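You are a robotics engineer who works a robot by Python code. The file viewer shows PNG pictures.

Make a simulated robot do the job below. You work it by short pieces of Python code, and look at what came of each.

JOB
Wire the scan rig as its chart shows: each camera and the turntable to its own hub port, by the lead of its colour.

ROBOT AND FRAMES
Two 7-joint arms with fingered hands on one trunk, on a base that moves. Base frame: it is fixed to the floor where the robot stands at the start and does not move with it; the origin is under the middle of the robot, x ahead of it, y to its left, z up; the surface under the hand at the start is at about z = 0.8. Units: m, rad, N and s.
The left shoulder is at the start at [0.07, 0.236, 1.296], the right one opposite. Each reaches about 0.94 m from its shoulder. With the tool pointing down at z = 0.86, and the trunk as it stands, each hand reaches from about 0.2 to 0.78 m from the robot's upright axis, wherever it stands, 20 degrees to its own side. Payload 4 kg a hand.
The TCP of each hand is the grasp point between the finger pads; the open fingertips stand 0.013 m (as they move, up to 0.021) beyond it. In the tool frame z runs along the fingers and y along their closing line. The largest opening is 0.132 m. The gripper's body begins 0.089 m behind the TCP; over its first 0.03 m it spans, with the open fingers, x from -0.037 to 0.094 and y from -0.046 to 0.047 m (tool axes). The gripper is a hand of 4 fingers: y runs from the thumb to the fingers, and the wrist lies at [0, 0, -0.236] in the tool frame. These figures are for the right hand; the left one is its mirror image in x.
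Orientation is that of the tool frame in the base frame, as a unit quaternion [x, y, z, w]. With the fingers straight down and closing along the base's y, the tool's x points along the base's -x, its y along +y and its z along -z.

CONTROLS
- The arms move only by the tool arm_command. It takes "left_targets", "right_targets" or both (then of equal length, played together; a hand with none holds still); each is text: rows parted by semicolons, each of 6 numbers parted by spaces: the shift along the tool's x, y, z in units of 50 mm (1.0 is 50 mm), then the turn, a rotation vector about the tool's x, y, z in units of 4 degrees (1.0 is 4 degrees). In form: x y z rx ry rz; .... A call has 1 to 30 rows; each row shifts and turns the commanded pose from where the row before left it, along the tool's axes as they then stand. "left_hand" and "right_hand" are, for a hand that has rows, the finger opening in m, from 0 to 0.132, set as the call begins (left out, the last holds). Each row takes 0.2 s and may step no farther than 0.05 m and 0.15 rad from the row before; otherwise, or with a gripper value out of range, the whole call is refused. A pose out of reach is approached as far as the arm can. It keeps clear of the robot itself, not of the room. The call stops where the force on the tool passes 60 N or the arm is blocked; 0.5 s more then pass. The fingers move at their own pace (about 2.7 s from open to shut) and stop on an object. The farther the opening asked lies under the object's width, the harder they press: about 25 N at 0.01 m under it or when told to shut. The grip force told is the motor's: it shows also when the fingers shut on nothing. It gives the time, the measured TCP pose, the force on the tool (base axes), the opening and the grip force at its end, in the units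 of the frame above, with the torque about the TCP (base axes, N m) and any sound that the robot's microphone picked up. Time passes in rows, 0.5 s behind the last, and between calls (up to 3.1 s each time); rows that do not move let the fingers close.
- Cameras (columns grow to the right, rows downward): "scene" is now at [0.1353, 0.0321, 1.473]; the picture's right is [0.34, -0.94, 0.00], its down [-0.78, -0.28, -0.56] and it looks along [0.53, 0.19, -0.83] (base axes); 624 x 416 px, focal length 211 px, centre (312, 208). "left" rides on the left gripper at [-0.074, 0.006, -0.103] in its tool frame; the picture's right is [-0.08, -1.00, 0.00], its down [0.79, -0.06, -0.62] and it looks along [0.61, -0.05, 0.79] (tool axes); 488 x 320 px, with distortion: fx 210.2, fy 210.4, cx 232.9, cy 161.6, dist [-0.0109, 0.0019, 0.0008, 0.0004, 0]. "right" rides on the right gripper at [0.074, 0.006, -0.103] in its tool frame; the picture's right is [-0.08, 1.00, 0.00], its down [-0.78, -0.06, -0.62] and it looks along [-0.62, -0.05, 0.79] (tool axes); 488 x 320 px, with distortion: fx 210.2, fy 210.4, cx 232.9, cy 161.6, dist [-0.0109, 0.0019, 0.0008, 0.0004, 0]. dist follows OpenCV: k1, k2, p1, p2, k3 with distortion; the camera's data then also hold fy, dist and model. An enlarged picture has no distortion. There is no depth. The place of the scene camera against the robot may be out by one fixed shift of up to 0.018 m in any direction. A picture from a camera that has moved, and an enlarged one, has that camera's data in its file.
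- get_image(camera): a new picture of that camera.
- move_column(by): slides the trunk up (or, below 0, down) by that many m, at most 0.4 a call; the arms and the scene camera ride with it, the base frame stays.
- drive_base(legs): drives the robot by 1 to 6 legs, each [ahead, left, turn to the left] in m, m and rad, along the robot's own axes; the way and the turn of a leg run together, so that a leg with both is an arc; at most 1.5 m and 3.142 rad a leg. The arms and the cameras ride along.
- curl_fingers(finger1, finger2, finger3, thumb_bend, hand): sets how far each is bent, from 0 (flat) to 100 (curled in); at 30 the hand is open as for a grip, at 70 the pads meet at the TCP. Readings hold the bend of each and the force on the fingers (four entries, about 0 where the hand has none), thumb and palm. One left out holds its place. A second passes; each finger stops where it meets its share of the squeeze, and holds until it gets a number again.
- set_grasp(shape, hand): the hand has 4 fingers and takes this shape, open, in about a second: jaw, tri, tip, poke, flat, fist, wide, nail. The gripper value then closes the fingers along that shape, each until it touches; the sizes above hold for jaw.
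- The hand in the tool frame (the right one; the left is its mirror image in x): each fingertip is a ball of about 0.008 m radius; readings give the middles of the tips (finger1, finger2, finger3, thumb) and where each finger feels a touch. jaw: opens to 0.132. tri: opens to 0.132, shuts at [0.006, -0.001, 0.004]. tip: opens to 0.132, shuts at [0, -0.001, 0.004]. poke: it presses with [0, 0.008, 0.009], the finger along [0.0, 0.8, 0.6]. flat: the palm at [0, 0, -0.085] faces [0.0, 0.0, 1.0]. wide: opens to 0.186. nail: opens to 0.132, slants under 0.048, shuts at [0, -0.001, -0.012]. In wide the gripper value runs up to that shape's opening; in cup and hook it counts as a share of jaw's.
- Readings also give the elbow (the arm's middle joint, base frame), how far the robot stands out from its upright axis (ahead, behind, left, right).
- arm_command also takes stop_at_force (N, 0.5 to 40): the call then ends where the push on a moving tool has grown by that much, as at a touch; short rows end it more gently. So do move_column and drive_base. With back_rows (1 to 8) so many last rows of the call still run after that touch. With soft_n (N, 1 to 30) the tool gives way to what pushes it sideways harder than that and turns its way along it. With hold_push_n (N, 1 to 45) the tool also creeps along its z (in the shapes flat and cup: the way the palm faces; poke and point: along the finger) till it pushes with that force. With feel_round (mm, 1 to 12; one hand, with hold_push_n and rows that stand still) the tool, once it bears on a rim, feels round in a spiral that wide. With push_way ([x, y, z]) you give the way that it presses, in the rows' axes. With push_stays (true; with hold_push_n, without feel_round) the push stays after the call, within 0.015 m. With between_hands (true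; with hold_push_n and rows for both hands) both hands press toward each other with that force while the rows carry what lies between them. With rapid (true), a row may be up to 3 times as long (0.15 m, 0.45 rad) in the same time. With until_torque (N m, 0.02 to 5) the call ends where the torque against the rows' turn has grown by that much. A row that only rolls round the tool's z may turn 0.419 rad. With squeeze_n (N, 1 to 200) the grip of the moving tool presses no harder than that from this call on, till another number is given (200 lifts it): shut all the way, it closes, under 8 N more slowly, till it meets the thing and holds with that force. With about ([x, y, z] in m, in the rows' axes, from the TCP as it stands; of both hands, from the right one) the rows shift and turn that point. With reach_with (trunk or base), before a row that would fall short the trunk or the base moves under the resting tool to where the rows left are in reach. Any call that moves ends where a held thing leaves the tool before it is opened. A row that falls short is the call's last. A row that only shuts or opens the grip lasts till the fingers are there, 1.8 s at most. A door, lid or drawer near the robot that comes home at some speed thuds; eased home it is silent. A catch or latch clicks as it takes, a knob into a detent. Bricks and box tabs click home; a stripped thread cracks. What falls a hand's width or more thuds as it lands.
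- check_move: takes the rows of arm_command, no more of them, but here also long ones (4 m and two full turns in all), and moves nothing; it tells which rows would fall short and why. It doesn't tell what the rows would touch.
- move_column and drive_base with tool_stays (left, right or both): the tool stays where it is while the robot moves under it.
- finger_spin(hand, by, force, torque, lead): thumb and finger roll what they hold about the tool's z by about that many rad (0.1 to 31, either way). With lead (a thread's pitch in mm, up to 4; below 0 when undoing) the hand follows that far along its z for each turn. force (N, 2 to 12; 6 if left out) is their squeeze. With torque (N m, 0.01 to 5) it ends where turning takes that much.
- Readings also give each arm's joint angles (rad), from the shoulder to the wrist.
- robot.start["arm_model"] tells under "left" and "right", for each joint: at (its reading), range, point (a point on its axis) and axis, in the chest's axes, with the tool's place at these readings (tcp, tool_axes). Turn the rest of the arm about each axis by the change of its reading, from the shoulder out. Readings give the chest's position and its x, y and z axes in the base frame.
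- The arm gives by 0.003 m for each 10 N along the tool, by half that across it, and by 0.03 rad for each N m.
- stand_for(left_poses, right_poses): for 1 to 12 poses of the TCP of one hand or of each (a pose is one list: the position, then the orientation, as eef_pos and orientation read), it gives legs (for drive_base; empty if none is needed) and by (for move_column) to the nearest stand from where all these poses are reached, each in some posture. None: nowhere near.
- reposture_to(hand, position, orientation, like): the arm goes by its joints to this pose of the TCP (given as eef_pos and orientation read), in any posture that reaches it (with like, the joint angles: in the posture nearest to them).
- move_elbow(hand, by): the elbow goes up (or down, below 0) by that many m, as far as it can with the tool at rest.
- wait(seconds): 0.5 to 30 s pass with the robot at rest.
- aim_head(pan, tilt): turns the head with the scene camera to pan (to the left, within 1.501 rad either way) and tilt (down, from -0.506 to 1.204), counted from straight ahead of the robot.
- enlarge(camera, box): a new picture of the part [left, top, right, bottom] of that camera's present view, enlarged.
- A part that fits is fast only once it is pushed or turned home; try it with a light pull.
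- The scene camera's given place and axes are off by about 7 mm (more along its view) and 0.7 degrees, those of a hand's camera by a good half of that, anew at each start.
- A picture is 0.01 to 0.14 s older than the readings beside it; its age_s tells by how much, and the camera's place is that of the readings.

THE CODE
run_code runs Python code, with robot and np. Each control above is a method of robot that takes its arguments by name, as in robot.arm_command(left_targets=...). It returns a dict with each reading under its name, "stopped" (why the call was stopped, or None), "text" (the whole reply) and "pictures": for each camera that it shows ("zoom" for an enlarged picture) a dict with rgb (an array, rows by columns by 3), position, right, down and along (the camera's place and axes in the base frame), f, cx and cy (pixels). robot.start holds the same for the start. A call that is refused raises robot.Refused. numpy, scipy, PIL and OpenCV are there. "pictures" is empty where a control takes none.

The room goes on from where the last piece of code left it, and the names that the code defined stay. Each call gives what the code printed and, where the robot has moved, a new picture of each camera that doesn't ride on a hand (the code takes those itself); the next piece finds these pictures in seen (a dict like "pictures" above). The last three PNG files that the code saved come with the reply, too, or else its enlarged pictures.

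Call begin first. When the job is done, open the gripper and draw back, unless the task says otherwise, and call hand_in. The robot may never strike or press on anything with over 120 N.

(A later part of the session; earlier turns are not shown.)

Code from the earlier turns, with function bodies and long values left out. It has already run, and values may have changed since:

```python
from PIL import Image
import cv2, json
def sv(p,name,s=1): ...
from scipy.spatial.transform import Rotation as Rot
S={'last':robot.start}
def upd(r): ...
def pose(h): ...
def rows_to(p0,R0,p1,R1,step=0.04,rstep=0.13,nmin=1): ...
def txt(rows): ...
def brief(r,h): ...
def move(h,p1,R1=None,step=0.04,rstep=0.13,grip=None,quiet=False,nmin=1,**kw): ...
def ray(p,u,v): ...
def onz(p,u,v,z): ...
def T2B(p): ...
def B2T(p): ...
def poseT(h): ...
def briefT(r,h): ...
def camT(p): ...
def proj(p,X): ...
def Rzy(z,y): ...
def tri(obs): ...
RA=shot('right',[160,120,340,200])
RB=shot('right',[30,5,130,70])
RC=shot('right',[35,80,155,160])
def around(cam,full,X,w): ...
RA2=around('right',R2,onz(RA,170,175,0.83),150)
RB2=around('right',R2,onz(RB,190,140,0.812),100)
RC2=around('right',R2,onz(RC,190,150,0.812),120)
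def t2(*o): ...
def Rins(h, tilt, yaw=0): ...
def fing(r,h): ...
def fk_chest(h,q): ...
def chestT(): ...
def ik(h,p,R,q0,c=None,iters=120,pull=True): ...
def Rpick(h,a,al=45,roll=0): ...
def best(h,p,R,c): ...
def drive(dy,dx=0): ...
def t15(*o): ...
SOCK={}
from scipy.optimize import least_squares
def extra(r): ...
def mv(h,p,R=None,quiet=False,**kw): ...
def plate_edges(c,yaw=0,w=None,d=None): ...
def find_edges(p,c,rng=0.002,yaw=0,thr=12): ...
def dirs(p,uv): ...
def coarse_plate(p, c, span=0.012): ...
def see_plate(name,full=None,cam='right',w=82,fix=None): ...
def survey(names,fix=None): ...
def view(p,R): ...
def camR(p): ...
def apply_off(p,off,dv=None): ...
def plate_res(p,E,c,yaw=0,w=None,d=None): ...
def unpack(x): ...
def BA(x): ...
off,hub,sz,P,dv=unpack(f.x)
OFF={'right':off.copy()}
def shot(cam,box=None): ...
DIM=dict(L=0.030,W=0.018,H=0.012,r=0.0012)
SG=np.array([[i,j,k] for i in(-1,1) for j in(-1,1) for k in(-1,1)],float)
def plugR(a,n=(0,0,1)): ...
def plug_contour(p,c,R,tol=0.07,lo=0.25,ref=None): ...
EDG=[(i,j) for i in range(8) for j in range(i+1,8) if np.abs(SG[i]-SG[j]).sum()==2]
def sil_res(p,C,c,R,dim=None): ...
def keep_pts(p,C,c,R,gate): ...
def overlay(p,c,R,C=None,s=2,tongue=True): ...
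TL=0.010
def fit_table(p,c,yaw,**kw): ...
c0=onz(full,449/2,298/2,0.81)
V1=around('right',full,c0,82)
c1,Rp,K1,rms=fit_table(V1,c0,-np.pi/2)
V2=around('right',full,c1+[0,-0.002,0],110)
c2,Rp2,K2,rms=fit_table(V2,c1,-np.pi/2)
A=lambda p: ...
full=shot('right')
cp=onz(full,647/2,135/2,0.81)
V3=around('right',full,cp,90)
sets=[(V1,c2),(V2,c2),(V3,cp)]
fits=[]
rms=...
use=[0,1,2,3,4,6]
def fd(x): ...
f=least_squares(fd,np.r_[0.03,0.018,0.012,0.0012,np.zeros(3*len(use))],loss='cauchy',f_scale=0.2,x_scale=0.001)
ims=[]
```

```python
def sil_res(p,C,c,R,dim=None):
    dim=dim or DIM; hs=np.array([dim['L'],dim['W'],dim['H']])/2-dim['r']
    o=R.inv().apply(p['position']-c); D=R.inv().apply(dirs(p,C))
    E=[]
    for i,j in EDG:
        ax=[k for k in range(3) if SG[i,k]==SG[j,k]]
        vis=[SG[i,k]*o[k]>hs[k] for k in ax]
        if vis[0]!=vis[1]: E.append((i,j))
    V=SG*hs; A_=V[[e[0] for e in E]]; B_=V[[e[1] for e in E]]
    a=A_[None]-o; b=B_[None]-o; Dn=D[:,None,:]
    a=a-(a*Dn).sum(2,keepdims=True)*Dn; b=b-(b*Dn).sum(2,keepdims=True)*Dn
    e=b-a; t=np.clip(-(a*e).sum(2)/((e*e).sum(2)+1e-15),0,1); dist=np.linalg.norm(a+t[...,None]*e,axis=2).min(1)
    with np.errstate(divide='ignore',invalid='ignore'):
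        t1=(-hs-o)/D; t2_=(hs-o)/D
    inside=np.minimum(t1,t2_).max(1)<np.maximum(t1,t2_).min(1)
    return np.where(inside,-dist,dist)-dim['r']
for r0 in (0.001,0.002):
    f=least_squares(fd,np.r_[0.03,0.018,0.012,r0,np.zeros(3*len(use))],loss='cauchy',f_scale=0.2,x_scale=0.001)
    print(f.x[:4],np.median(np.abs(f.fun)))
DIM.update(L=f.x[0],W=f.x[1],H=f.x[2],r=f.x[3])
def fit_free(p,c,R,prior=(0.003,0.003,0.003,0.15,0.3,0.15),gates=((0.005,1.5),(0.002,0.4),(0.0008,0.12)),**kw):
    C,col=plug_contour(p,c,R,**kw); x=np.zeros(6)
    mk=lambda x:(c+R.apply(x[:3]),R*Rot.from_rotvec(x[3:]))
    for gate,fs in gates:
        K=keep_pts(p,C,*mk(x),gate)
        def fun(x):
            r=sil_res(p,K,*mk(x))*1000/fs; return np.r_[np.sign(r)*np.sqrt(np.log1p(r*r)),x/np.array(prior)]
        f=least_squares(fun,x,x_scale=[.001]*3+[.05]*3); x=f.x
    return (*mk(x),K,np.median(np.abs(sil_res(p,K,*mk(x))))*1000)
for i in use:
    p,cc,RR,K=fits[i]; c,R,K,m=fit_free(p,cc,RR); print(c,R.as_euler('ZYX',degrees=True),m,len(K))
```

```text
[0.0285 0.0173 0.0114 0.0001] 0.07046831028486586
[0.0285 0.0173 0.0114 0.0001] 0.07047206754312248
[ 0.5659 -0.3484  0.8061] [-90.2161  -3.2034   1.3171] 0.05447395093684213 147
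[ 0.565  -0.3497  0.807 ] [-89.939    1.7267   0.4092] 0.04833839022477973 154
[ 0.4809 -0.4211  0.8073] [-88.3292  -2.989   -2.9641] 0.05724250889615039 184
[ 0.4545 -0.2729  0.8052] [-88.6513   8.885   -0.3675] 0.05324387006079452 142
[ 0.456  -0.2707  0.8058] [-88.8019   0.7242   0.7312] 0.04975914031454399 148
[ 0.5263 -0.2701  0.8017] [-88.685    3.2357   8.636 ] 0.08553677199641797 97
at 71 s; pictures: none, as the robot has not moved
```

```python
DIM.update(L=0.0288,W=0.0174,H=0.0114,r=0.0005); TL=0.010
H='right'
def cmd(rows,grip=None,h=None,**kw):
    h=h or H; a={h+'_targets':txt(rows)}
    if grip is not None: a[h+'_hand']=grip
    r=upd(robot.arm_command(**a,**kw)); extra(r); return r
Z6=np.zeros(6)
def go(p,R=None,grip=None,step=0.03,rstep=0.12,settle=2,quiet=False,h=None,**kw):
    h=h or H; p0,R0=poseT(h); R=R0 if R is None else R
    rows=rows_to(p0,R0,np.asarray(p,float),R,step,rstep)+[Z6]*settle
    for i in range(0,len(rows),30):
        r=cmd(rows[i:i+30],grip,h,**kw)
        if r['stopped'] or 'out of reach' in r['text']: break
    if not quiet: briefT(r,h)
    return r
def rel(d,**kw):
    p,R=poseT(kw.get('h') or H); return go(p+np.asarray(d,float),R,**kw)
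PINCH=np.array([0,-0.0005,0.0043])
def find_plug(c,yaw,w=100,**kw):
    full=shot(H); c=np.array([c[0],c[1],0.8057]); V=around(H,full,c,w); c,R,K,rms=fit_table(V,c,yaw,**kw)
    return c,R,V,K,rms
r=cmd([Z6]*2,grip=0.034)
c,Rp,V,K,rms=find_plug(c2,-np.pi/2); a=Rp.apply([1,0,0]); print(c,a,rms)
Rg=Rpick('right',a,45,5); tgt=c-0.003*a; tgt[2]=0.8085
pg=tgt-Rg.apply(PINCH); print(pg)
r=go(pg+[0,0,0.005],Rg,step=0.01); fing(r,H)
r=rel([0,0,-0.009],step=0.001,settle=0,stop_at_force=2.5); fing(r,H); print(r['text'])
p,R=poseT(H); print(p+R.apply(np.array(r['right_fingertips'])))
full=shot(H); V=around(H,full,c,140); Image.fromarray(overlay(V,c,Rp)).save('a.png')
```

```text
[ 0.5661 -0.3484  0.8057] [-0.0013 -1.      0.    ] 0.17061741875811645
[ 0.5659 -0.3423  0.8116]
t 73.6 right T [ 0.5648 -0.3401  0.817 ] y [-0.996  0.002  0.087] z [-0.063 -0.707 -0.705] F [-0.  -0.1  1.6] w 0.0346 g 0.2 stop None
tip bend [1.0, 60.0, 5.0, 60.0] w 0.0346 g 0.2 ff [0.0, 0.1, 0.0, 0.0, 1.5, 0.0]
    [[0.023, 0.1036, -0.013], [0.0005, 0.025, 0.0049], [-0.0229, 0.0977, -0.0077], [-0.0001, -0.0269, 0.0041]]
  !! stopped in row 4 (right hand): the force on the tool changed by as much as was asked; the commanded pose now lies on the row's line, as far along as the tool got
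t 74.9 right T [ 0.5659 -0.3403  0.8162] y [-0.996  0.005  0.085] z [-0.064 -0.707 -0.705] F [-0.2 -0.   3.1] w 0.0342 g 0.1 stop stopped in row 4 (right hand): the force on the tool changed by as much as was asked; the commanded pose now lies on the row's line, as far along as the tool got
tip bend [1.0, 60.0, 5.0, 60.0] w 0.0342 g 0.1 ff [0.0, 0.0, 0.1, 0.0, 2.4, 0.1]
    [[0.023, 0.1036, -0.013], [0.0005, 0.025, 0.0049], [-0.0229, 0.0977, -0.0077], [-0.0006, -0.0261, 0.0033]]
time: 74.9
left_eef_pos: [0.2029, 0.696, 1.2475]
left_orientation: [-0.133, 0.991, -0.001, 0.0]
left_wrist_force: [0.4, 0.5, 0.8]
left_wrist_torque: [0.04, 0.03, 0.0]
left_width: 0.132
left_gripper_force: 0.1
left_shape: tip
left_bend: [1.0, 30.0, 1.0, 30.0]
left_finger forces: [0.1, 0.0, 0.1, 0.1, 0.0, 0.1]
left_fingertips: [[-0.0224, 0.1022, -0.0118], [-0.0001, 0.0737, 0.0055], [0.0225, 0.102, -0.0126], [0.0008, -0.0762, 0.0041]]
left_joint angles: [0.033, 2.269, 0.103, 2.157, -1.236, 0.641, -2.417]
left_elbow: [-0.0983, 0.6973, 1.6035]
right_eef_pos: [0.6355, -0.1796, 0.8162]
right_orientation: [0.742, -0.549, 0.279, 0.264]
right_wrist_force: [-0.2, -0.1, 3.1]
right_wrist_torque: [0.03, -0.03, -0.01]
right_width: 0.0342
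right_gripper_force: 0.1
right_shape: tip
right_bend: [1.0, 60.0, 5.0, 60.0]
right_finger forces: [0.0, 0.0, 0.1, 0.0, 2.4, 0.1]
right_fingertips: [[0.023, 0.1036, -0.013], [0.0005, 0.025, 0.0049], [-0.0229, 0.0977, -0.0077], [-0.0006, -0.0261, 0.0033]]
right_touch: [-, -, -, [-0.0062, -0.029, 0.0145]]
right_joint angles: [1.148, 0.347, -2.203, 0.513, -1.182, -0.298, -1.157]
right_elbow: [0.3926, -0.0305, 1.2208]
right joints allow a turn about the tool's z of: [6.283, -1.92]
trunk travel left (down, up): [-0.857, 0.083]
robot x, y, heading: [-0.0536, 0.1911, 0.266]
stands out: [0.653, 0.288, 0.585, 0.559]
chest position: [-0.0484, 0.1932, 1.3767]
chest axes: [[0.9645, 0.2641, -0.0029], [-0.2641, 0.9645, -0.0007], [0.0026, 0.0015, 1.0]]
head pan, tilt: [-0.099, 0.951]
stopped in row 4 (right hand): the force on the tool changed by as much as was asked; the commanded pose now lies on the row's line, as far along as the tool got
[[ 0.4649 -0.347   0.8504]
 [ 0.5407 -0.344   0.8152]
 [ 0.4678 -0.3182  0.8139]
 [ 0.5917 -0.3424  0.8112]]
at 75 s; pictures: scene, a.png
```

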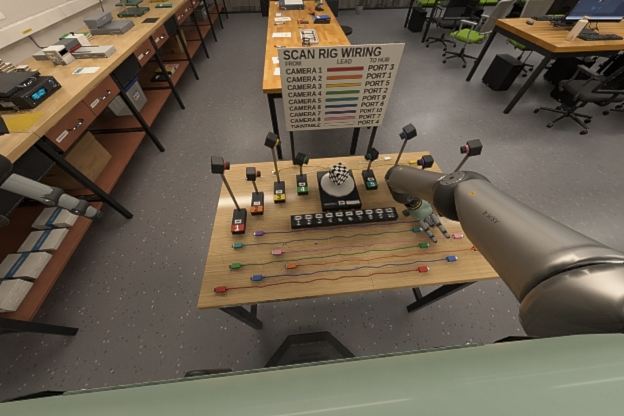

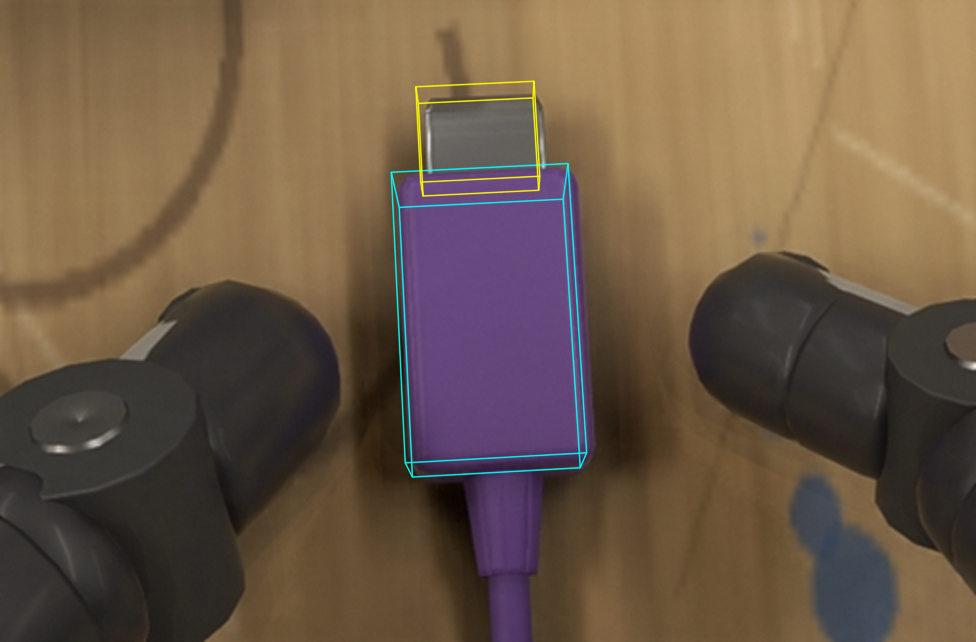

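```python
def tips_overlay(p,s=2,h='right'):
    im=cv2.resize(p['rgb'],None,fx=s,fy=s,interpolation=cv2.INTER_CUBIC); P0,R0=poseT(h)
    for t in S['last'][h+'_fingertips']:
        X=P0+R0.apply(t); d=X-p['position']; d/=np.linalg.norm(d); e1=np.cross(d,p['right']); e1/=np.linalg.norm(e1); e2=np.cross(d,e1)
        th=np.linspace(0,2*np.pi,40); uv=(proj(p,X+0.008*(np.cos(th)[:,None]*e1+np.sin(th)[:,None]*e2))+.5)*s-.5
        cv2.polylines(im,[np.round(uv).astype(np.int32)],True,(0,255,0),1,cv2.LINE_AA)
    return im
i0=tips_overlay(V,1.5)
r=rel([0,0,0.04],step=0.02)
r=cmd([Z6]*5,grip=0.018); fing(r,H)
full=shot(H); p,R=poseT(H); Vt=around(H,full,p,150); i1=tips_overlay(Vt,1.5)
r=upd(robot.set_grasp(shape='nail',hand=H)); fing(r,H)
r=cmd([Z6]*10,grip=0.034); fing(r,H)
full=shot(H); Vt=around(H,full,p,150); i2=tips_overlay(Vt,1.5)
r=cmd([Z6]*5,grip=0.018); fing(r,H)
full=shot(H); Vt=around(H,full,p,150); i3=tips_overlay(Vt,1.5)
def grid(ims,name,n=2):
    h=min(i.shape[0] for i in ims); w=min(i.shape[1] for i in ims); ims=[i[:h,:w] for i in ims]
    while len(ims)%n: ims.append(np.zeros_like(ims[0]))
    Image.fromarray(np.vstack([np.hstack(ims[k:k+n]) for k in range(0,len(ims),n)])).save(name)
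grid([i0,i1,i2,i3],'a.png')
```

```text
t 75.9 right T [ 0.5659 -0.3411  0.8564] y [-0.996  0.004  0.087] z [-0.064 -0.705 -0.706] F [ 0.1  0.1 -0.4] w 0.0342 g 0.0 stop None
tip bend [0.0, 64.0, 1.0, 64.0] w 0.0176 g 0.0 ff [0.1, 0.1, 0.0, 0.0, 0.1, 0.0]
    [[0.0233, 0.1032, -0.0112], [-0.0001, 0.0176, 0.0066], [-0.0225, 0.1024, -0.012], [0.0001, -0.0182, 0.0036]]
nail bend [0.0, 31.0, 1.0, 32.0] w 0.1321 g 0.1 ff [0.1, 0.1, 0.0, 0.0, 0.0, 0.0]
    [[0.0233, 0.1032, -0.0112], [0.0001, 0.0736, 0.0063], [-0.0225, 0.1024, -0.012], [0.0005, -0.0711, 0.0058]]
nail bend [1.0, 64.0, 1.0, 50.0] w 0.034 g 0.1 ff [0.1, 0.1, 0.0, 0.0, 0.0, 0.0]
    [[0.0233, 0.1032, -0.0112], [0.0004, 0.0252, -0.0102], [-0.0227, 0.1025, -0.0138], [-0.0001, -0.0275, -0.0114]]
nail bend [2.0, 70.0, 1.0, 54.0] w 0.0186 g 0.1 ff [0.0, 0.0, 0.1, 0.0, 0.0, 0.0]
    [[0.023, 0.1014, -0.0108], [-0.0003, 0.017, -0.011], [-0.0233, 0.1009, -0.01], [-0.0005, -0.019, -0.012]]
at 85 s; pictures: scene, a.png
```

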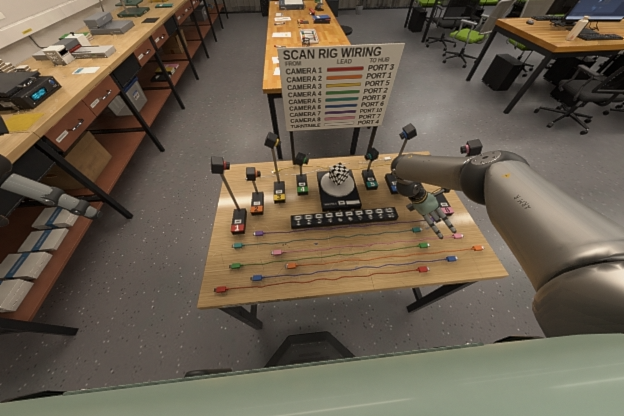

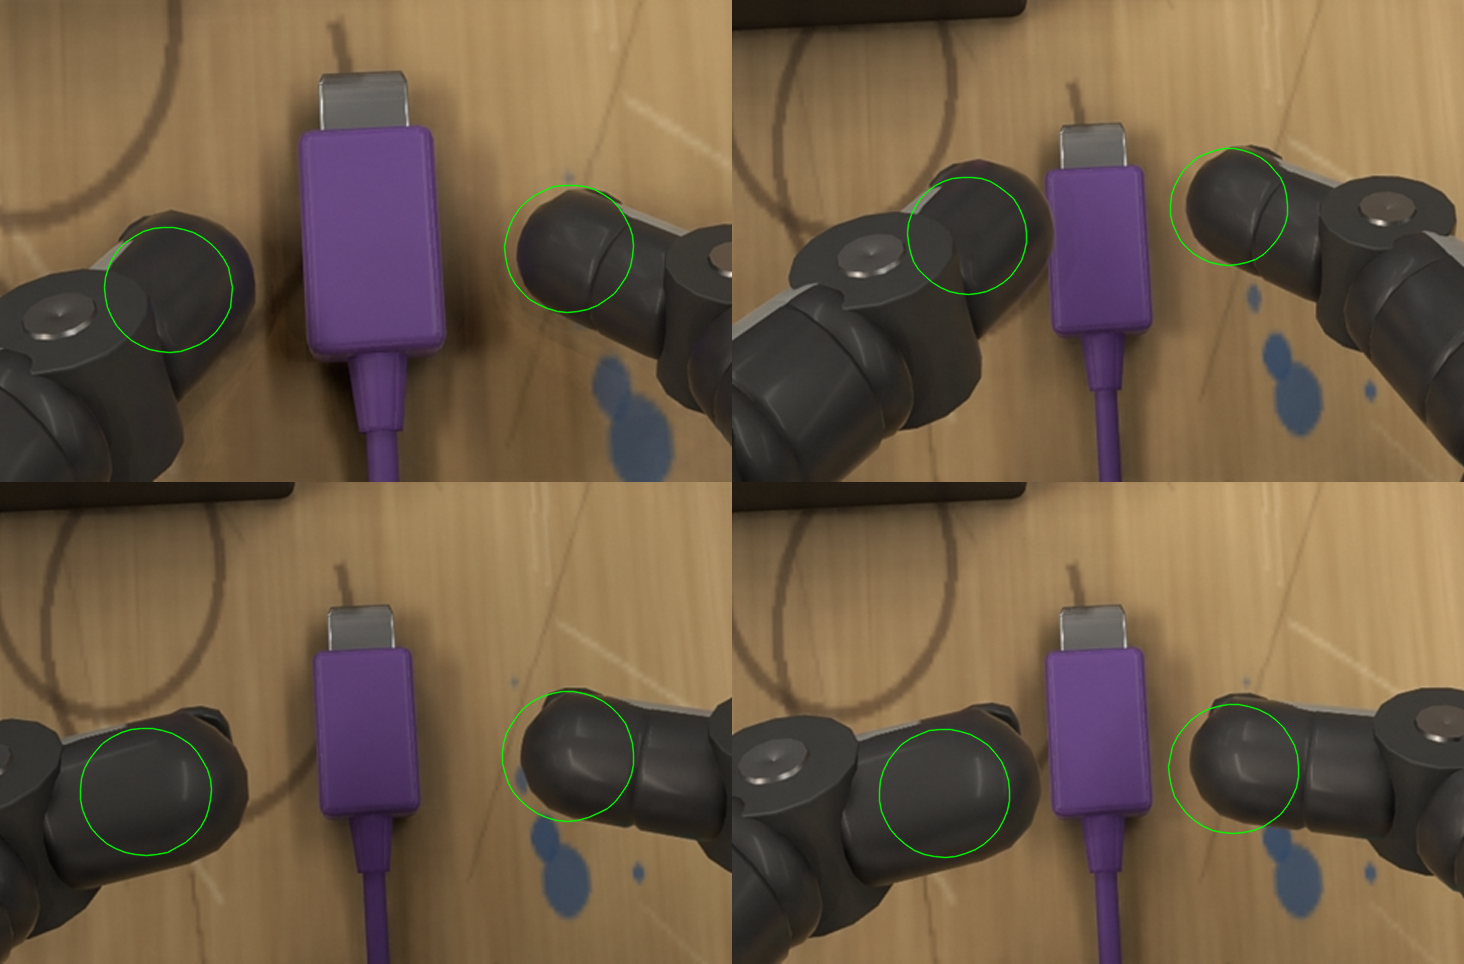

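```python
r=upd(robot.set_grasp(shape='tip',hand=H))
r=cmd([Z6]*10,grip=0.030); fing(r,H)
PINCH=np.array([0,0.0015,0.005])
def pick(c,yaw,al=45,roll=3,back=0.003,look=True,**kw):
    c,Rp,V,K,rms=find_plug(c,yaw,**kw); a=Rp.apply([1,0,0]); print('plug',c,a,'rms %.2f'%rms,len(K))
    Rg=Rpick(H,a,al,roll); tgt=c-back*a; tgt[2]=0.8112; pg=tgt-Rg.apply(PINCH)
    go(pg+[0,0,0.012],Rg,step=0.015,grip=0.030,quiet=True)
    c,Rp,V,K,rms=find_plug(c,np.arctan2(a[1],a[0]),w=120,**kw); a=Rp.apply([1,0,0]); print('plug',c,a,'rms %.2f'%rms,len(K))
    Rg=Rpick(H,a,al,roll); tgt=c-back*a; tgt[2]=0.8112; pg=tgt-Rg.apply(PINCH)
    go(pg+[0,0,0.004],Rg,step=0.01,settle=1,quiet=True)
    r=rel([0,0,-0.007],step=0.001,settle=0,stop_at_force=2.0,quiet=True); briefT(r,H); print(r[H+'_finger forces'],r.get(H+'_touch'))
    return c,Rp,V,K
c,Rp,V,K=pick(c,-np.pi/2)
full=shot(H); V0=around(H,full,c,130); i0=overlay(V0,c,Rp,s=1.5)
r=cmd([Z6]*6,grip=0.0); briefT(r,H); fing(r,H); print(r.get(H+'_touch'))
full=shot(H); V1=around(H,full,c,130); i1=overlay(V1,c,Rp,s=1.5)
p0,R0=poseT(H); INH=(R0.inv().apply(c-p0),R0.inv()*Rp)
r=rel([0,0,0.025],step=0.008); fing(r,H); print(r.get(H+'_touch'))
def held(w=110,**kw):
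    p0,R0=poseT(H); c=p0+R0.apply(INH[0]); R=R0*INH[1]; full=shot(H); V=around(H,full,c+R.apply([0.004,0,0]),w)
    c2,R2,K,m=fit_free(V,c,R,**kw); print('held: shift',R.inv().apply(c2-c)*1000,'turn',np.rad2deg((R.inv()*R2).as_rotvec()),'res %.2f'%m,len(K))
    return c2,R2,V,K,full
c2,R2,V,K,full=held(); i2=overlay(V,c2,R2,K,s=1.5)
grid([i0,i1,i2],'a.png')
```

```text
tip bend [2.0, 61.0, 2.0, 60.0] w 0.0306 g 0.1 ff [0.0, 0.0, 0.0, 0.0, 0.0, 0.1]
    [[0.023, 0.0997, -0.0107], [0.0003, 0.0235, 0.0047], [-0.023, 0.1011, -0.0103], [-0.0005, -0.025, 0.0036]]
plug [ 0.5662 -0.3484  0.8057] [-0.0025 -1.      0.    ] rms 0.16 148
plug [ 0.5656 -0.3487  0.8057] [ 0.0001 -1.      0.    ] rms 0.16 149
  !! stopped in row 6 (right hand): the force on the tool changed by as much as was asked; the commanded pose now lies on the row's line, as far along as the tool got
t 93.3 right T [ 0.5661 -0.3415  0.816 ] y [-0.999 -0.004  0.05 ] z [-0.032 -0.71  -0.703] F [-0.1  1.8  1.1] w 0.0293 g 0.1 stop stopped in row 6 (right hand): the force on the tool changed by as much as was asked; the commanded pose now lies on the row's line, as far along as the tool got
[0.0, 0.0, 0.0, 0.1, 1.4, 0.0] [None, None, None, [-0.0052, -0.0269, 0.015]]
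t 95.8 right T [ 0.5654 -0.3414  0.8165] y [-0.998  0.     0.059] z [-0.042 -0.705 -0.708] F [-2.1 -0.4  3.4] w 0.0141 g 25.3 stop None
tip bend [22.0, 66.0, 15.0, 66.0] w 0.0141 g 25.3 ff [0.0, 22.1, 1.3, 0.0, 22.2, 0.0]
    [[0.0231, 0.0825, 0.0014], [0.0004, 0.0155, 0.0049], [-0.0227, 0.0892, -0.0011], [0.0004, -0.0137, 0.0022]]
[None, [-0.0021, 0.0099, 0.0056], [-0.0282, 0.0887, 0.0037], [-0.0008, -0.0075, 0.0042]]
t 97.2 right T [ 0.5665 -0.3421  0.8395] y [-0.999 -0.004  0.052] z [-0.034 -0.703 -0.71 ] F [-0.4  0.3 -1.2] w 0.0108 g 11.3 stop None
tip bend [28.0, 67.0, 18.0, 68.0] w 0.0108 g 11.3 ff [0.0, 8.7, 0.1, 0.0, 8.2, 0.0]
    [[0.0234, 0.076, 0.0048], [0.0007, 0.0128, 0.0055], [-0.0226, 0.085, 0.0008], [-0.0006, -0.0102, 0.0012]]
[None, [-0.0009, 0.0118, 0.0146], None, [-0.0004, -0.0039, 0.0052]]
held: shift [-2.9433 -0.8666  8.9987] turn [-13.2529  26.9868  -1.9899] res 0.10 93
at 97 s; pictures: scene, a.png
```

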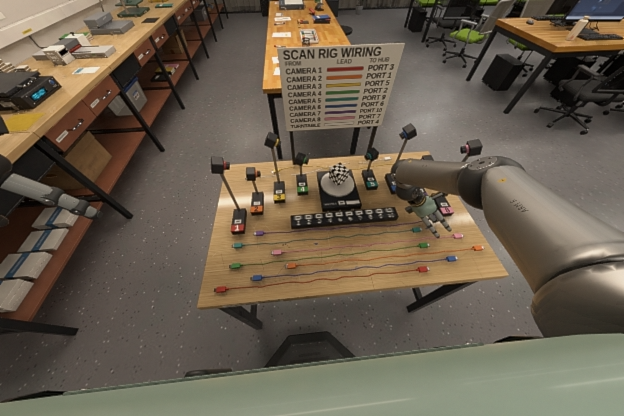

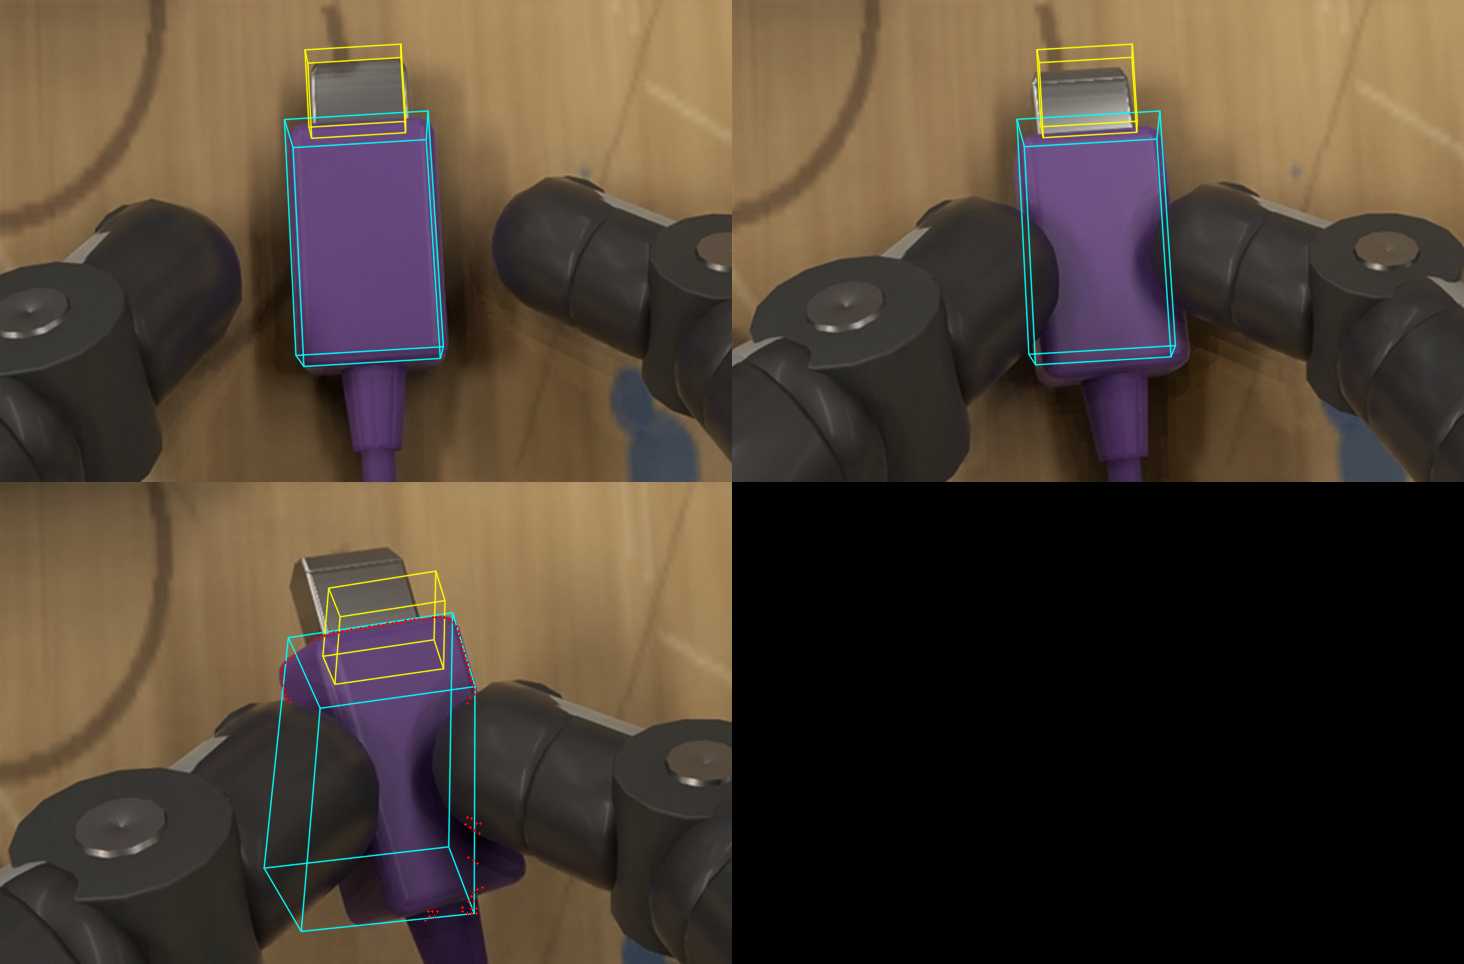

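```python
r=rel([0,0,-0.016],step=0.005,settle=0,stop_at_force=2.0); fing(r,H)
r=cmd([Z6]*4,grip=0.032)
r=rel([0,0,0.03],step=0.015)
c,Rp,V,K,rms=find_plug(c,-np.pi/2); print(c,Rp.apply([1,0,0]),rms)
i0=overlay(V,c,Rp,K,s=1.5)
# low, grazing view of the teal plug for its thickness
r=go([0.55,-0.33,0.90],Rins(H,0,-60),quiet=True)
r=go([0.60,-0.27,0.86],Rins(H,45,0)); print(r['right_joint angles'])
full=shot(H); sv(full,'b.png',2)
Vt=around(H,full,np.array([0.5257,-0.2688,0.806]),200); ct,Rt,Kt,rms=fit_table(Vt,np.array([0.5257,-0.2688,0.8057]),-np.pi/2); i1=overlay(Vt,ct,Rt,Kt,s=1.5)
Vp=around(H,full,c,130); cp,Rq,Kp,rms=fit_table(Vp,c,-np.pi/2); i2=overlay(Vp,cp,Rq,Kp,s=1.5)
grid([i0,i1,i2],'a.png')
```

```text
t 98.4 right T [ 0.5654 -0.3413  0.8242] y [-0.999 -0.004  0.053] z [-0.035 -0.704 -0.709] F [ 0.3  0.3 -0.2] w 0.0108 g 11.1 stop None
tip bend [27.0, 67.0, 15.0, 68.0] w 0.0108 g 11.1 ff [0.1, 8.8, 0.1, 0.0, 8.0, 0.1]
    [[0.0229, 0.0762, 0.0038], [0.0007, 0.0128, 0.0055], [-0.0232, 0.0878, -0.0009], [-0.0006, -0.0102, 0.0012]]
t 101.4 right T [ 0.5652 -0.3433  0.8563] y [-0.999 -0.004  0.052] z [-0.034 -0.703 -0.71 ] F [ 0.1  0.3 -0.2] w 0.0319 g 0.0 stop None
[ 0.5644 -0.3496  0.8057] [ 0.1136 -0.9935  0.    ] 0.21738220302639566
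t 111.3 right T [ 0.5989 -0.2713  0.8601] y [0.001 1.    0.002] z [ 0.702  0.001 -0.712] F [-0.4  0.3  0. ] w 0.0319 g 0.0 stop None
[0.063, 0.22, 0.557, 1.475, -0.733, -0.756, -1.335]
at 111 s; pictures: scene, b.png, a.png
```

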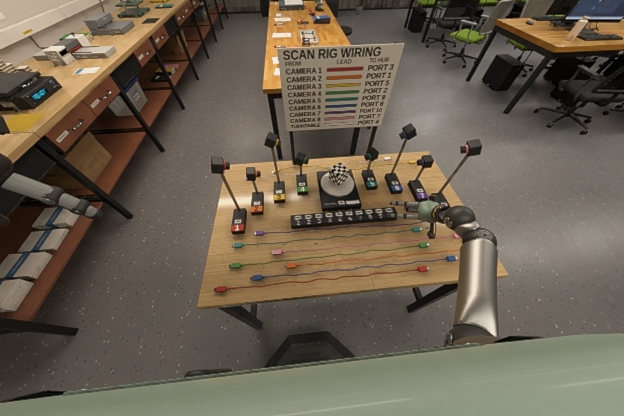

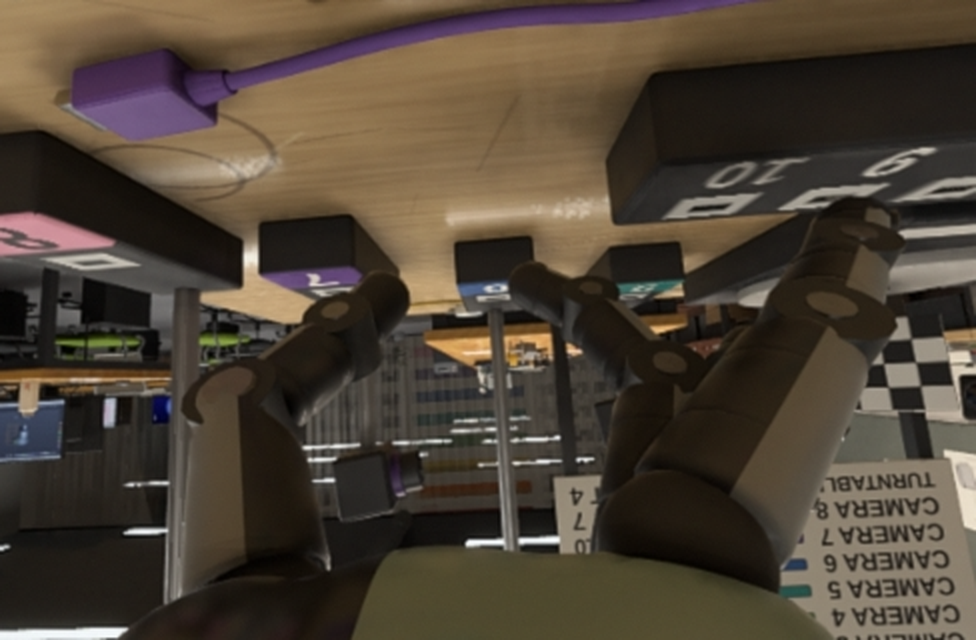

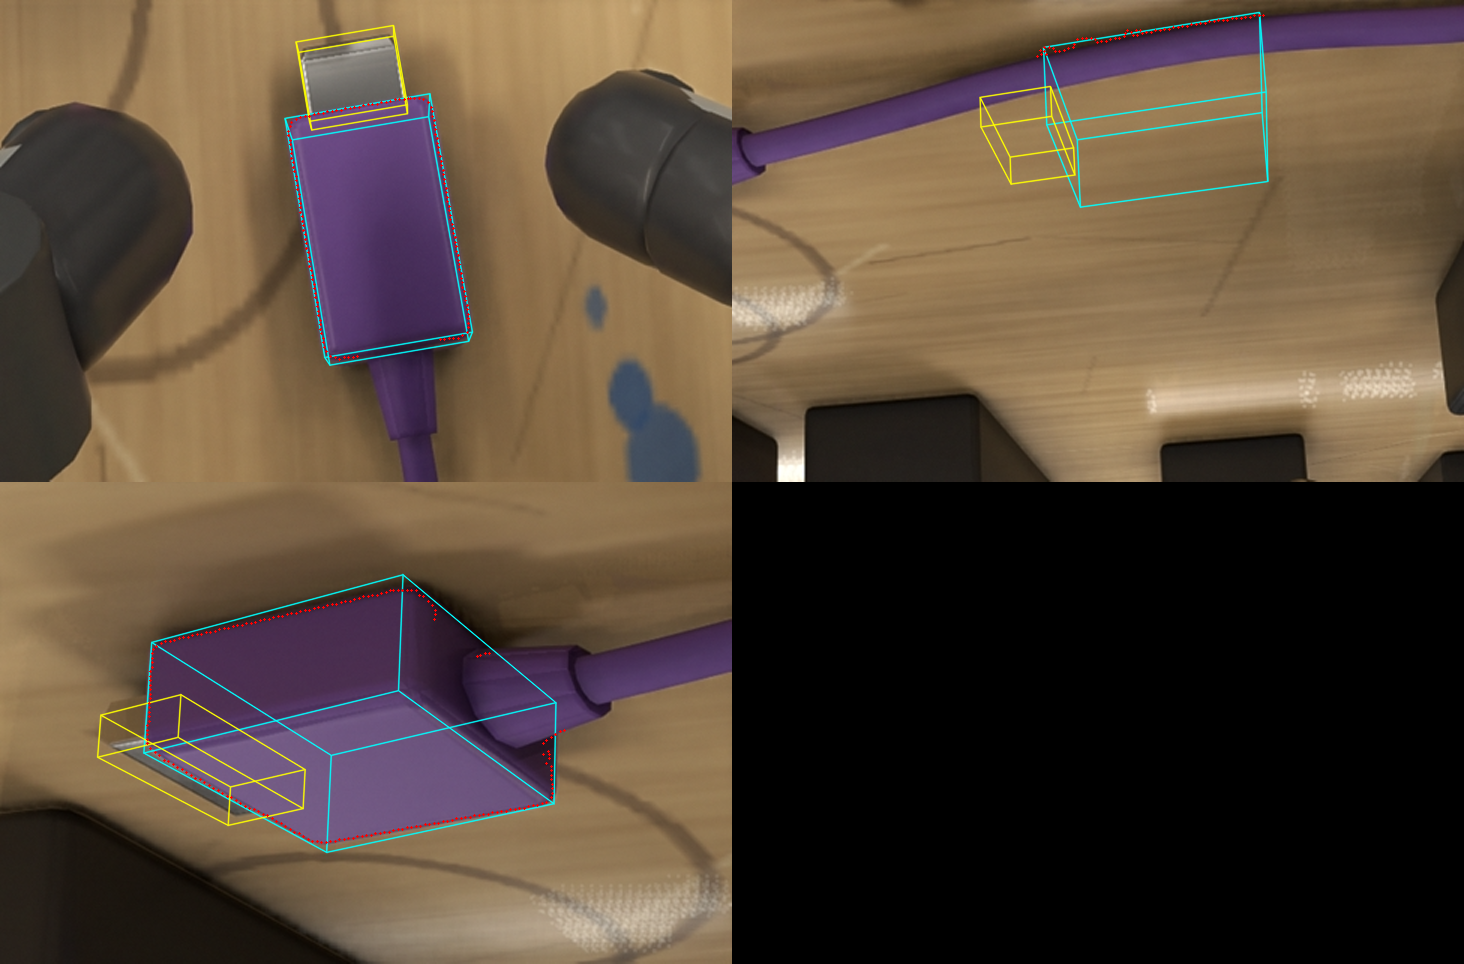

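```python
DIM.update(L=0.0292,W=0.0176,H=0.012,r=0.0008)
r=go([0.58,-0.30,0.90],Rins(H,35,0),quiet=True)
a=Rp.apply([1,0,0])
r=go([0.56,-0.32,0.89],Rpick(H,a,45,1)); print(r['right_joint angles'])
r=go([c[0],c[1]+0.005,0.84],Rpick(H,a,45,1),grip=0.026); print(r['right_joint angles'])
def pick(c,yaw,al=45,roll=1,back=0.003,op=0.026,f=3.0,**kw):
    c,Rp,V,K,rms=find_plug(c,yaw,**kw); a=Rp.apply([1,0,0]); print('plug',c,a,'rms %.2f'%rms,len(K))
    Rg=Rpick(H,a,al,roll); tgt=c-back*a; tgt[2]=0.8112; pg=tgt-Rg.apply(PINCH)
    go(pg+[0,0,0.012],Rg,step=0.015,grip=op,quiet=True)
    c,Rp,V,K,rms=find_plug(c,np.arctan2(a[1],a[0]),w=120,**kw); a=Rp.apply([1,0,0]); print('plug',c,a,'rms %.2f'%rms,len(K))
    Rg=Rpick(H,a,al,roll); tgt=c-back*a; tgt[2]=0.8112; pg=tgt-Rg.apply(PINCH)
    go(pg+[0,0,0.004],Rg,step=0.01,settle=1,quiet=True)
    r=rel([0,0,-0.009],step=0.001,settle=0,stop_at_force=f,quiet=True); state()
    return c,Rp,V,K
def state():
    r=S['last']; p,R=poseT(H); t=p+R.apply(np.array(r[H+'_fingertips']))
    print('  p',p,'F',B2T(r[H+'_wrist_force']).round(1),'w',r[H+'_width'],'g',r[H+'_gripper_force'],'ff',r[H+'_finger forces'][:5],'tipz',(t[:,2]-0.8005).round(4)*1000,'bend',r[H+'_bend'])
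    tc=r.get(H+'_touch')
    if tc: print('    touch',[None if x is None else (np.array(x)-np.array(r[H+'_fingertips'][i])).round(4).tolist() for i,x in enumerate(tc)])
c,Rp,V,K=pick(c,np.arctan2(a[1],a[0]),f=5.0)
full=shot(H); V0=around(H,full,c,130); i0=overlay(V0,c,Rp,s=1.5); grid([i0],'a.png',1)
```

```text
t 116.3 right T [ 0.5598 -0.3216  0.8931] y [-0.993 -0.115  0.017] z [ 0.071 -0.71  -0.701] F [-1.1  0.4  0.2] w 0.0319 g 0.1 stop None
[0.56, 0.634, -0.51, 1.199, -1.243, -1.588, -1.852]
t 117.6 right T [ 0.5629 -0.3438  0.8367] y [-0.994 -0.11   0.02 ] z [ 0.064 -0.7   -0.711] F [ 0.   0.  -0.5] w 0.0269 g 0.1 stop None
[0.667, 0.695, -0.866, 1.038, -0.942, -1.326, -1.934]
plug [ 0.565  -0.3485  0.8057] [ 0.1172 -0.9931  0.    ] rms 0.40 160
plug [ 0.5634 -0.3497  0.8057] [ 0.108  -0.9942  0.    ] rms 0.30 146
  !! stopped in row 9 (right hand): the force on the tool changed by as much as was asked; the commanded pose now lies on the row's line, as far along as the tool got
  p [ 0.5651 -0.3437  0.8142] F [0.3 0.2 2.7] w 0.0259 g 0.0 ff [0.0, 0.0, 0.0, 0.1, 2.2] tipz [39.5 10.3  7.4 10.9] bend [1.0, 62.0, 0.0, 63.0]
    touch [None, None, None, [-0.0057, -0.0031, 0.0112]]
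at 121 s; pictures: scene, a.png
```

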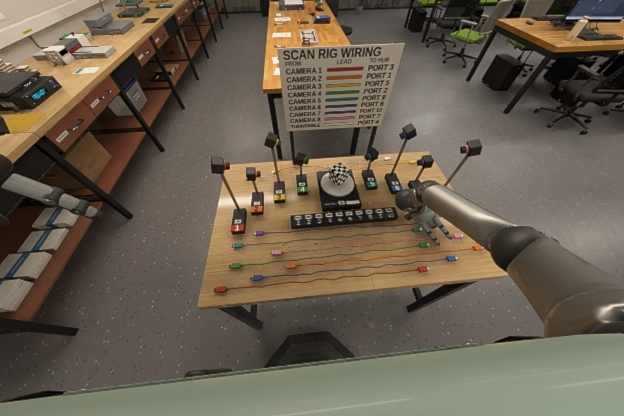

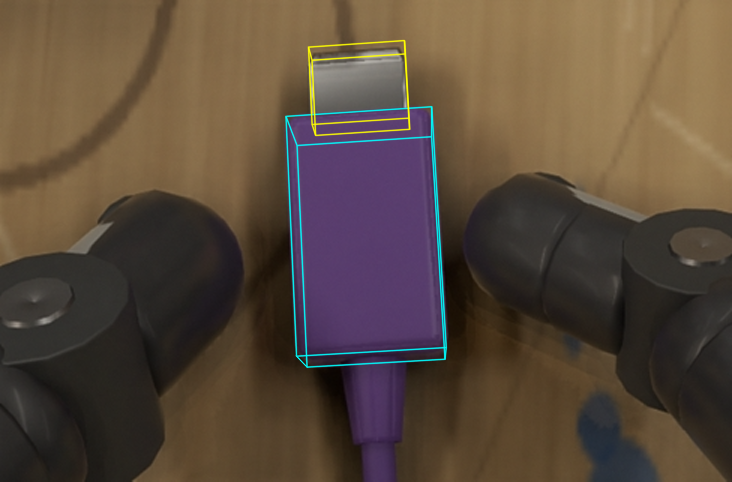

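```python
r=cmd([Z6]*6,grip=0.0,squeeze_n=8); state()
p0,R0=poseT(H); INH=(R0.inv().apply(c-p0),R0.inv()*Rp)
c2,R2,V,K,full=held(); i1=overlay(V,c2,R2,K,s=1.5)
r=rel([0,0,0.015],step=0.005,quiet=True); state()
c2,R2,V,K,full=held(); i2=overlay(V,c2,R2,K,s=1.5)
r=upd(robot.wait(seconds=4)); state()
c2,R2,V,K,full=held(); i3=overlay(V,c2,R2,K,s=1.5)
grid([i1,i2,i3],'a.png')
```

```text
p [ 0.5631 -0.3432  0.8162] F [-1.1  0.7  4.2] w 0.0139 g 7.8 ff [0.0, 7.7, 3.8, 0.0, 8.2] tipz [35.2 13.1  6.5 12.1] bend [15.0, 66.0, 7.0, 66.0]
    touch [None, [-0.0003, -0.0061, -0.0003], [-0.0037, -0.0017, 0.0035], [0.0003, 0.0059, -0.0003]]
held: shift [-0.8025 -0.8393 -2.7017] turn [ 0.9041 -4.2966  0.8365] res 0.07 160
  p [ 0.5647 -0.3429  0.8294] F [-0.2  0.1  0.3] w 0.0133 g 4.0 ff [0.0, 3.8, 0.0, 0.0, 3.8] tipz [48.1 26.1 14.6 26.1] bend [13.0, 65.0, 17.0, 67.0]
    touch [None, [0.0004, -0.0058, 0.0009], None, [-0.0005, 0.0083, 0.0002]]
held: shift [ 0.6494 -1.4772 -2.728 ] turn [ 0.5727 -4.1205  0.7423] res 0.07 168
  p [ 0.5647 -0.3428  0.8294] F [-0.2 -0.5  0.5] w 0.0133 g 3.6 ff [0.1, 3.9, 0.0, 0.0, 3.8] tipz [47.9 26.1 14.6 26.1] bend [13.0, 65.0, 17.0, 67.0]
    touch [None, [0.0002, -0.0053, 0.001], None, [0.0002, 0.0073, -0.0002]]
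held: shift [ 0.6865 -1.5036 -2.776 ] turn [ 0.5302 -4.0314  0.7844] res 0.07 167
at 129 s; pictures: scene, a.png
```

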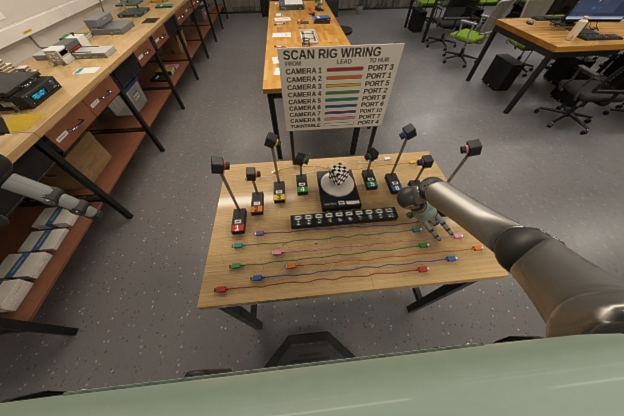

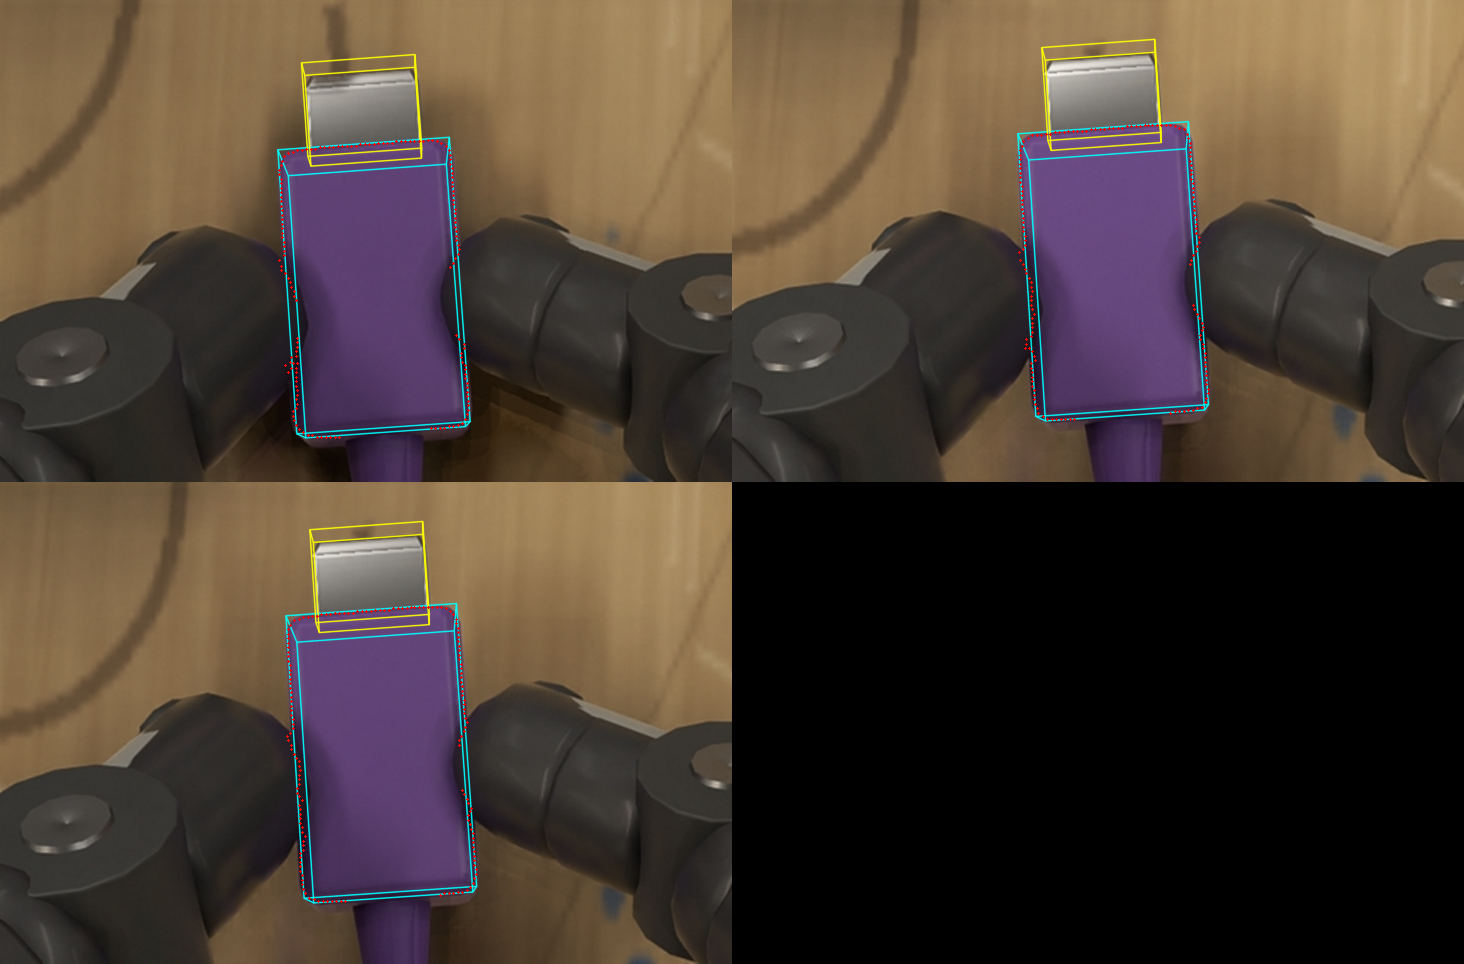

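```python
def setINH(c,R):
    global INH
    p0,R0=poseT(H); INH=(R0.inv().apply(c-p0),R0.inv()*R)
setINH(c2,R2)
RIN=plugR([0,0,-1],[-1,0,0])
TL=0.009
def tool_for(tip,Rp=RIN):
    c=np.asarray(tip)-Rp.apply([DIM['L']/2+TL,0,0]); Rt=Rp*INH[1].inv(); return c-Rt.apply(INH[0]),Rt
r=rel([0,0,0.06],step=0.015,quiet=True); state()
pt,Rt=tool_for(SOCK['c7']+[-0.07,0.01,0.035]); print(pt,Rt.as_matrix())
r=go(pt,Rt,rstep=0.08); state(); print(r['right_joint angles'])
c2,R2,V,K,full=held(); i1=overlay(V,c2,R2,K,s=1.5)
grid([i1,cv2.resize(full['rgb'],None,fx=1.5,fy=1.5)],'a.png')
F=shot('scene'); sv(around('scene',F,pt,160),'b.png',1.5)
```

```text
p [ 0.5639 -0.3435  0.8896] F [ 0.3 -0.4 -0.1] w 0.0133 g 3.2 ff [0.0, 3.8, 0.1, 0.1, 3.8] tipz [108.1  86.3  74.7  86.3] bend [13.0, 65.0, 17.0, 67.0]
    touch [None, [0.0005, -0.0066, 0.0006], None, [0.0003, 0.0077, 0.0]]
[ 0.6212 -0.342   0.895 ] [[-0.657  -0.0347  0.7531]
 [-0.0181  0.9994  0.0304]
 [-0.7537  0.0063 -0.6572]]
t 136.5 right T [ 0.6226 -0.3431  0.8939] y [-0.029  1.     0.005] z [ 0.753  0.025 -0.658] F [-0.4  0.1  0.3] w 0.0133 g 3.6 stop None
  p [ 0.6226 -0.3431  0.8939] F [-0.4  0.1  0.3] w 0.0133 g 3.6 ff [0.0, 3.8, 0.1, 0.0, 3.8] tipz [ 78.2  90.6 112.4  90.7] bend [13.0, 65.0, 17.0, 67.0]
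    touch [None, [0.0002, -0.0057, 0.001], None, [-0.0007, 0.0075, 0.0]]
[0.108, 0.497, 0.457, 1.292, -0.81, -0.506, -1.157]
held: shift [0.6373 1.0089 2.8671] turn [-2.5533 -0.1919  4.3437] res 0.10 154
at 138 s; pictures: scene, a.png, b.png
```

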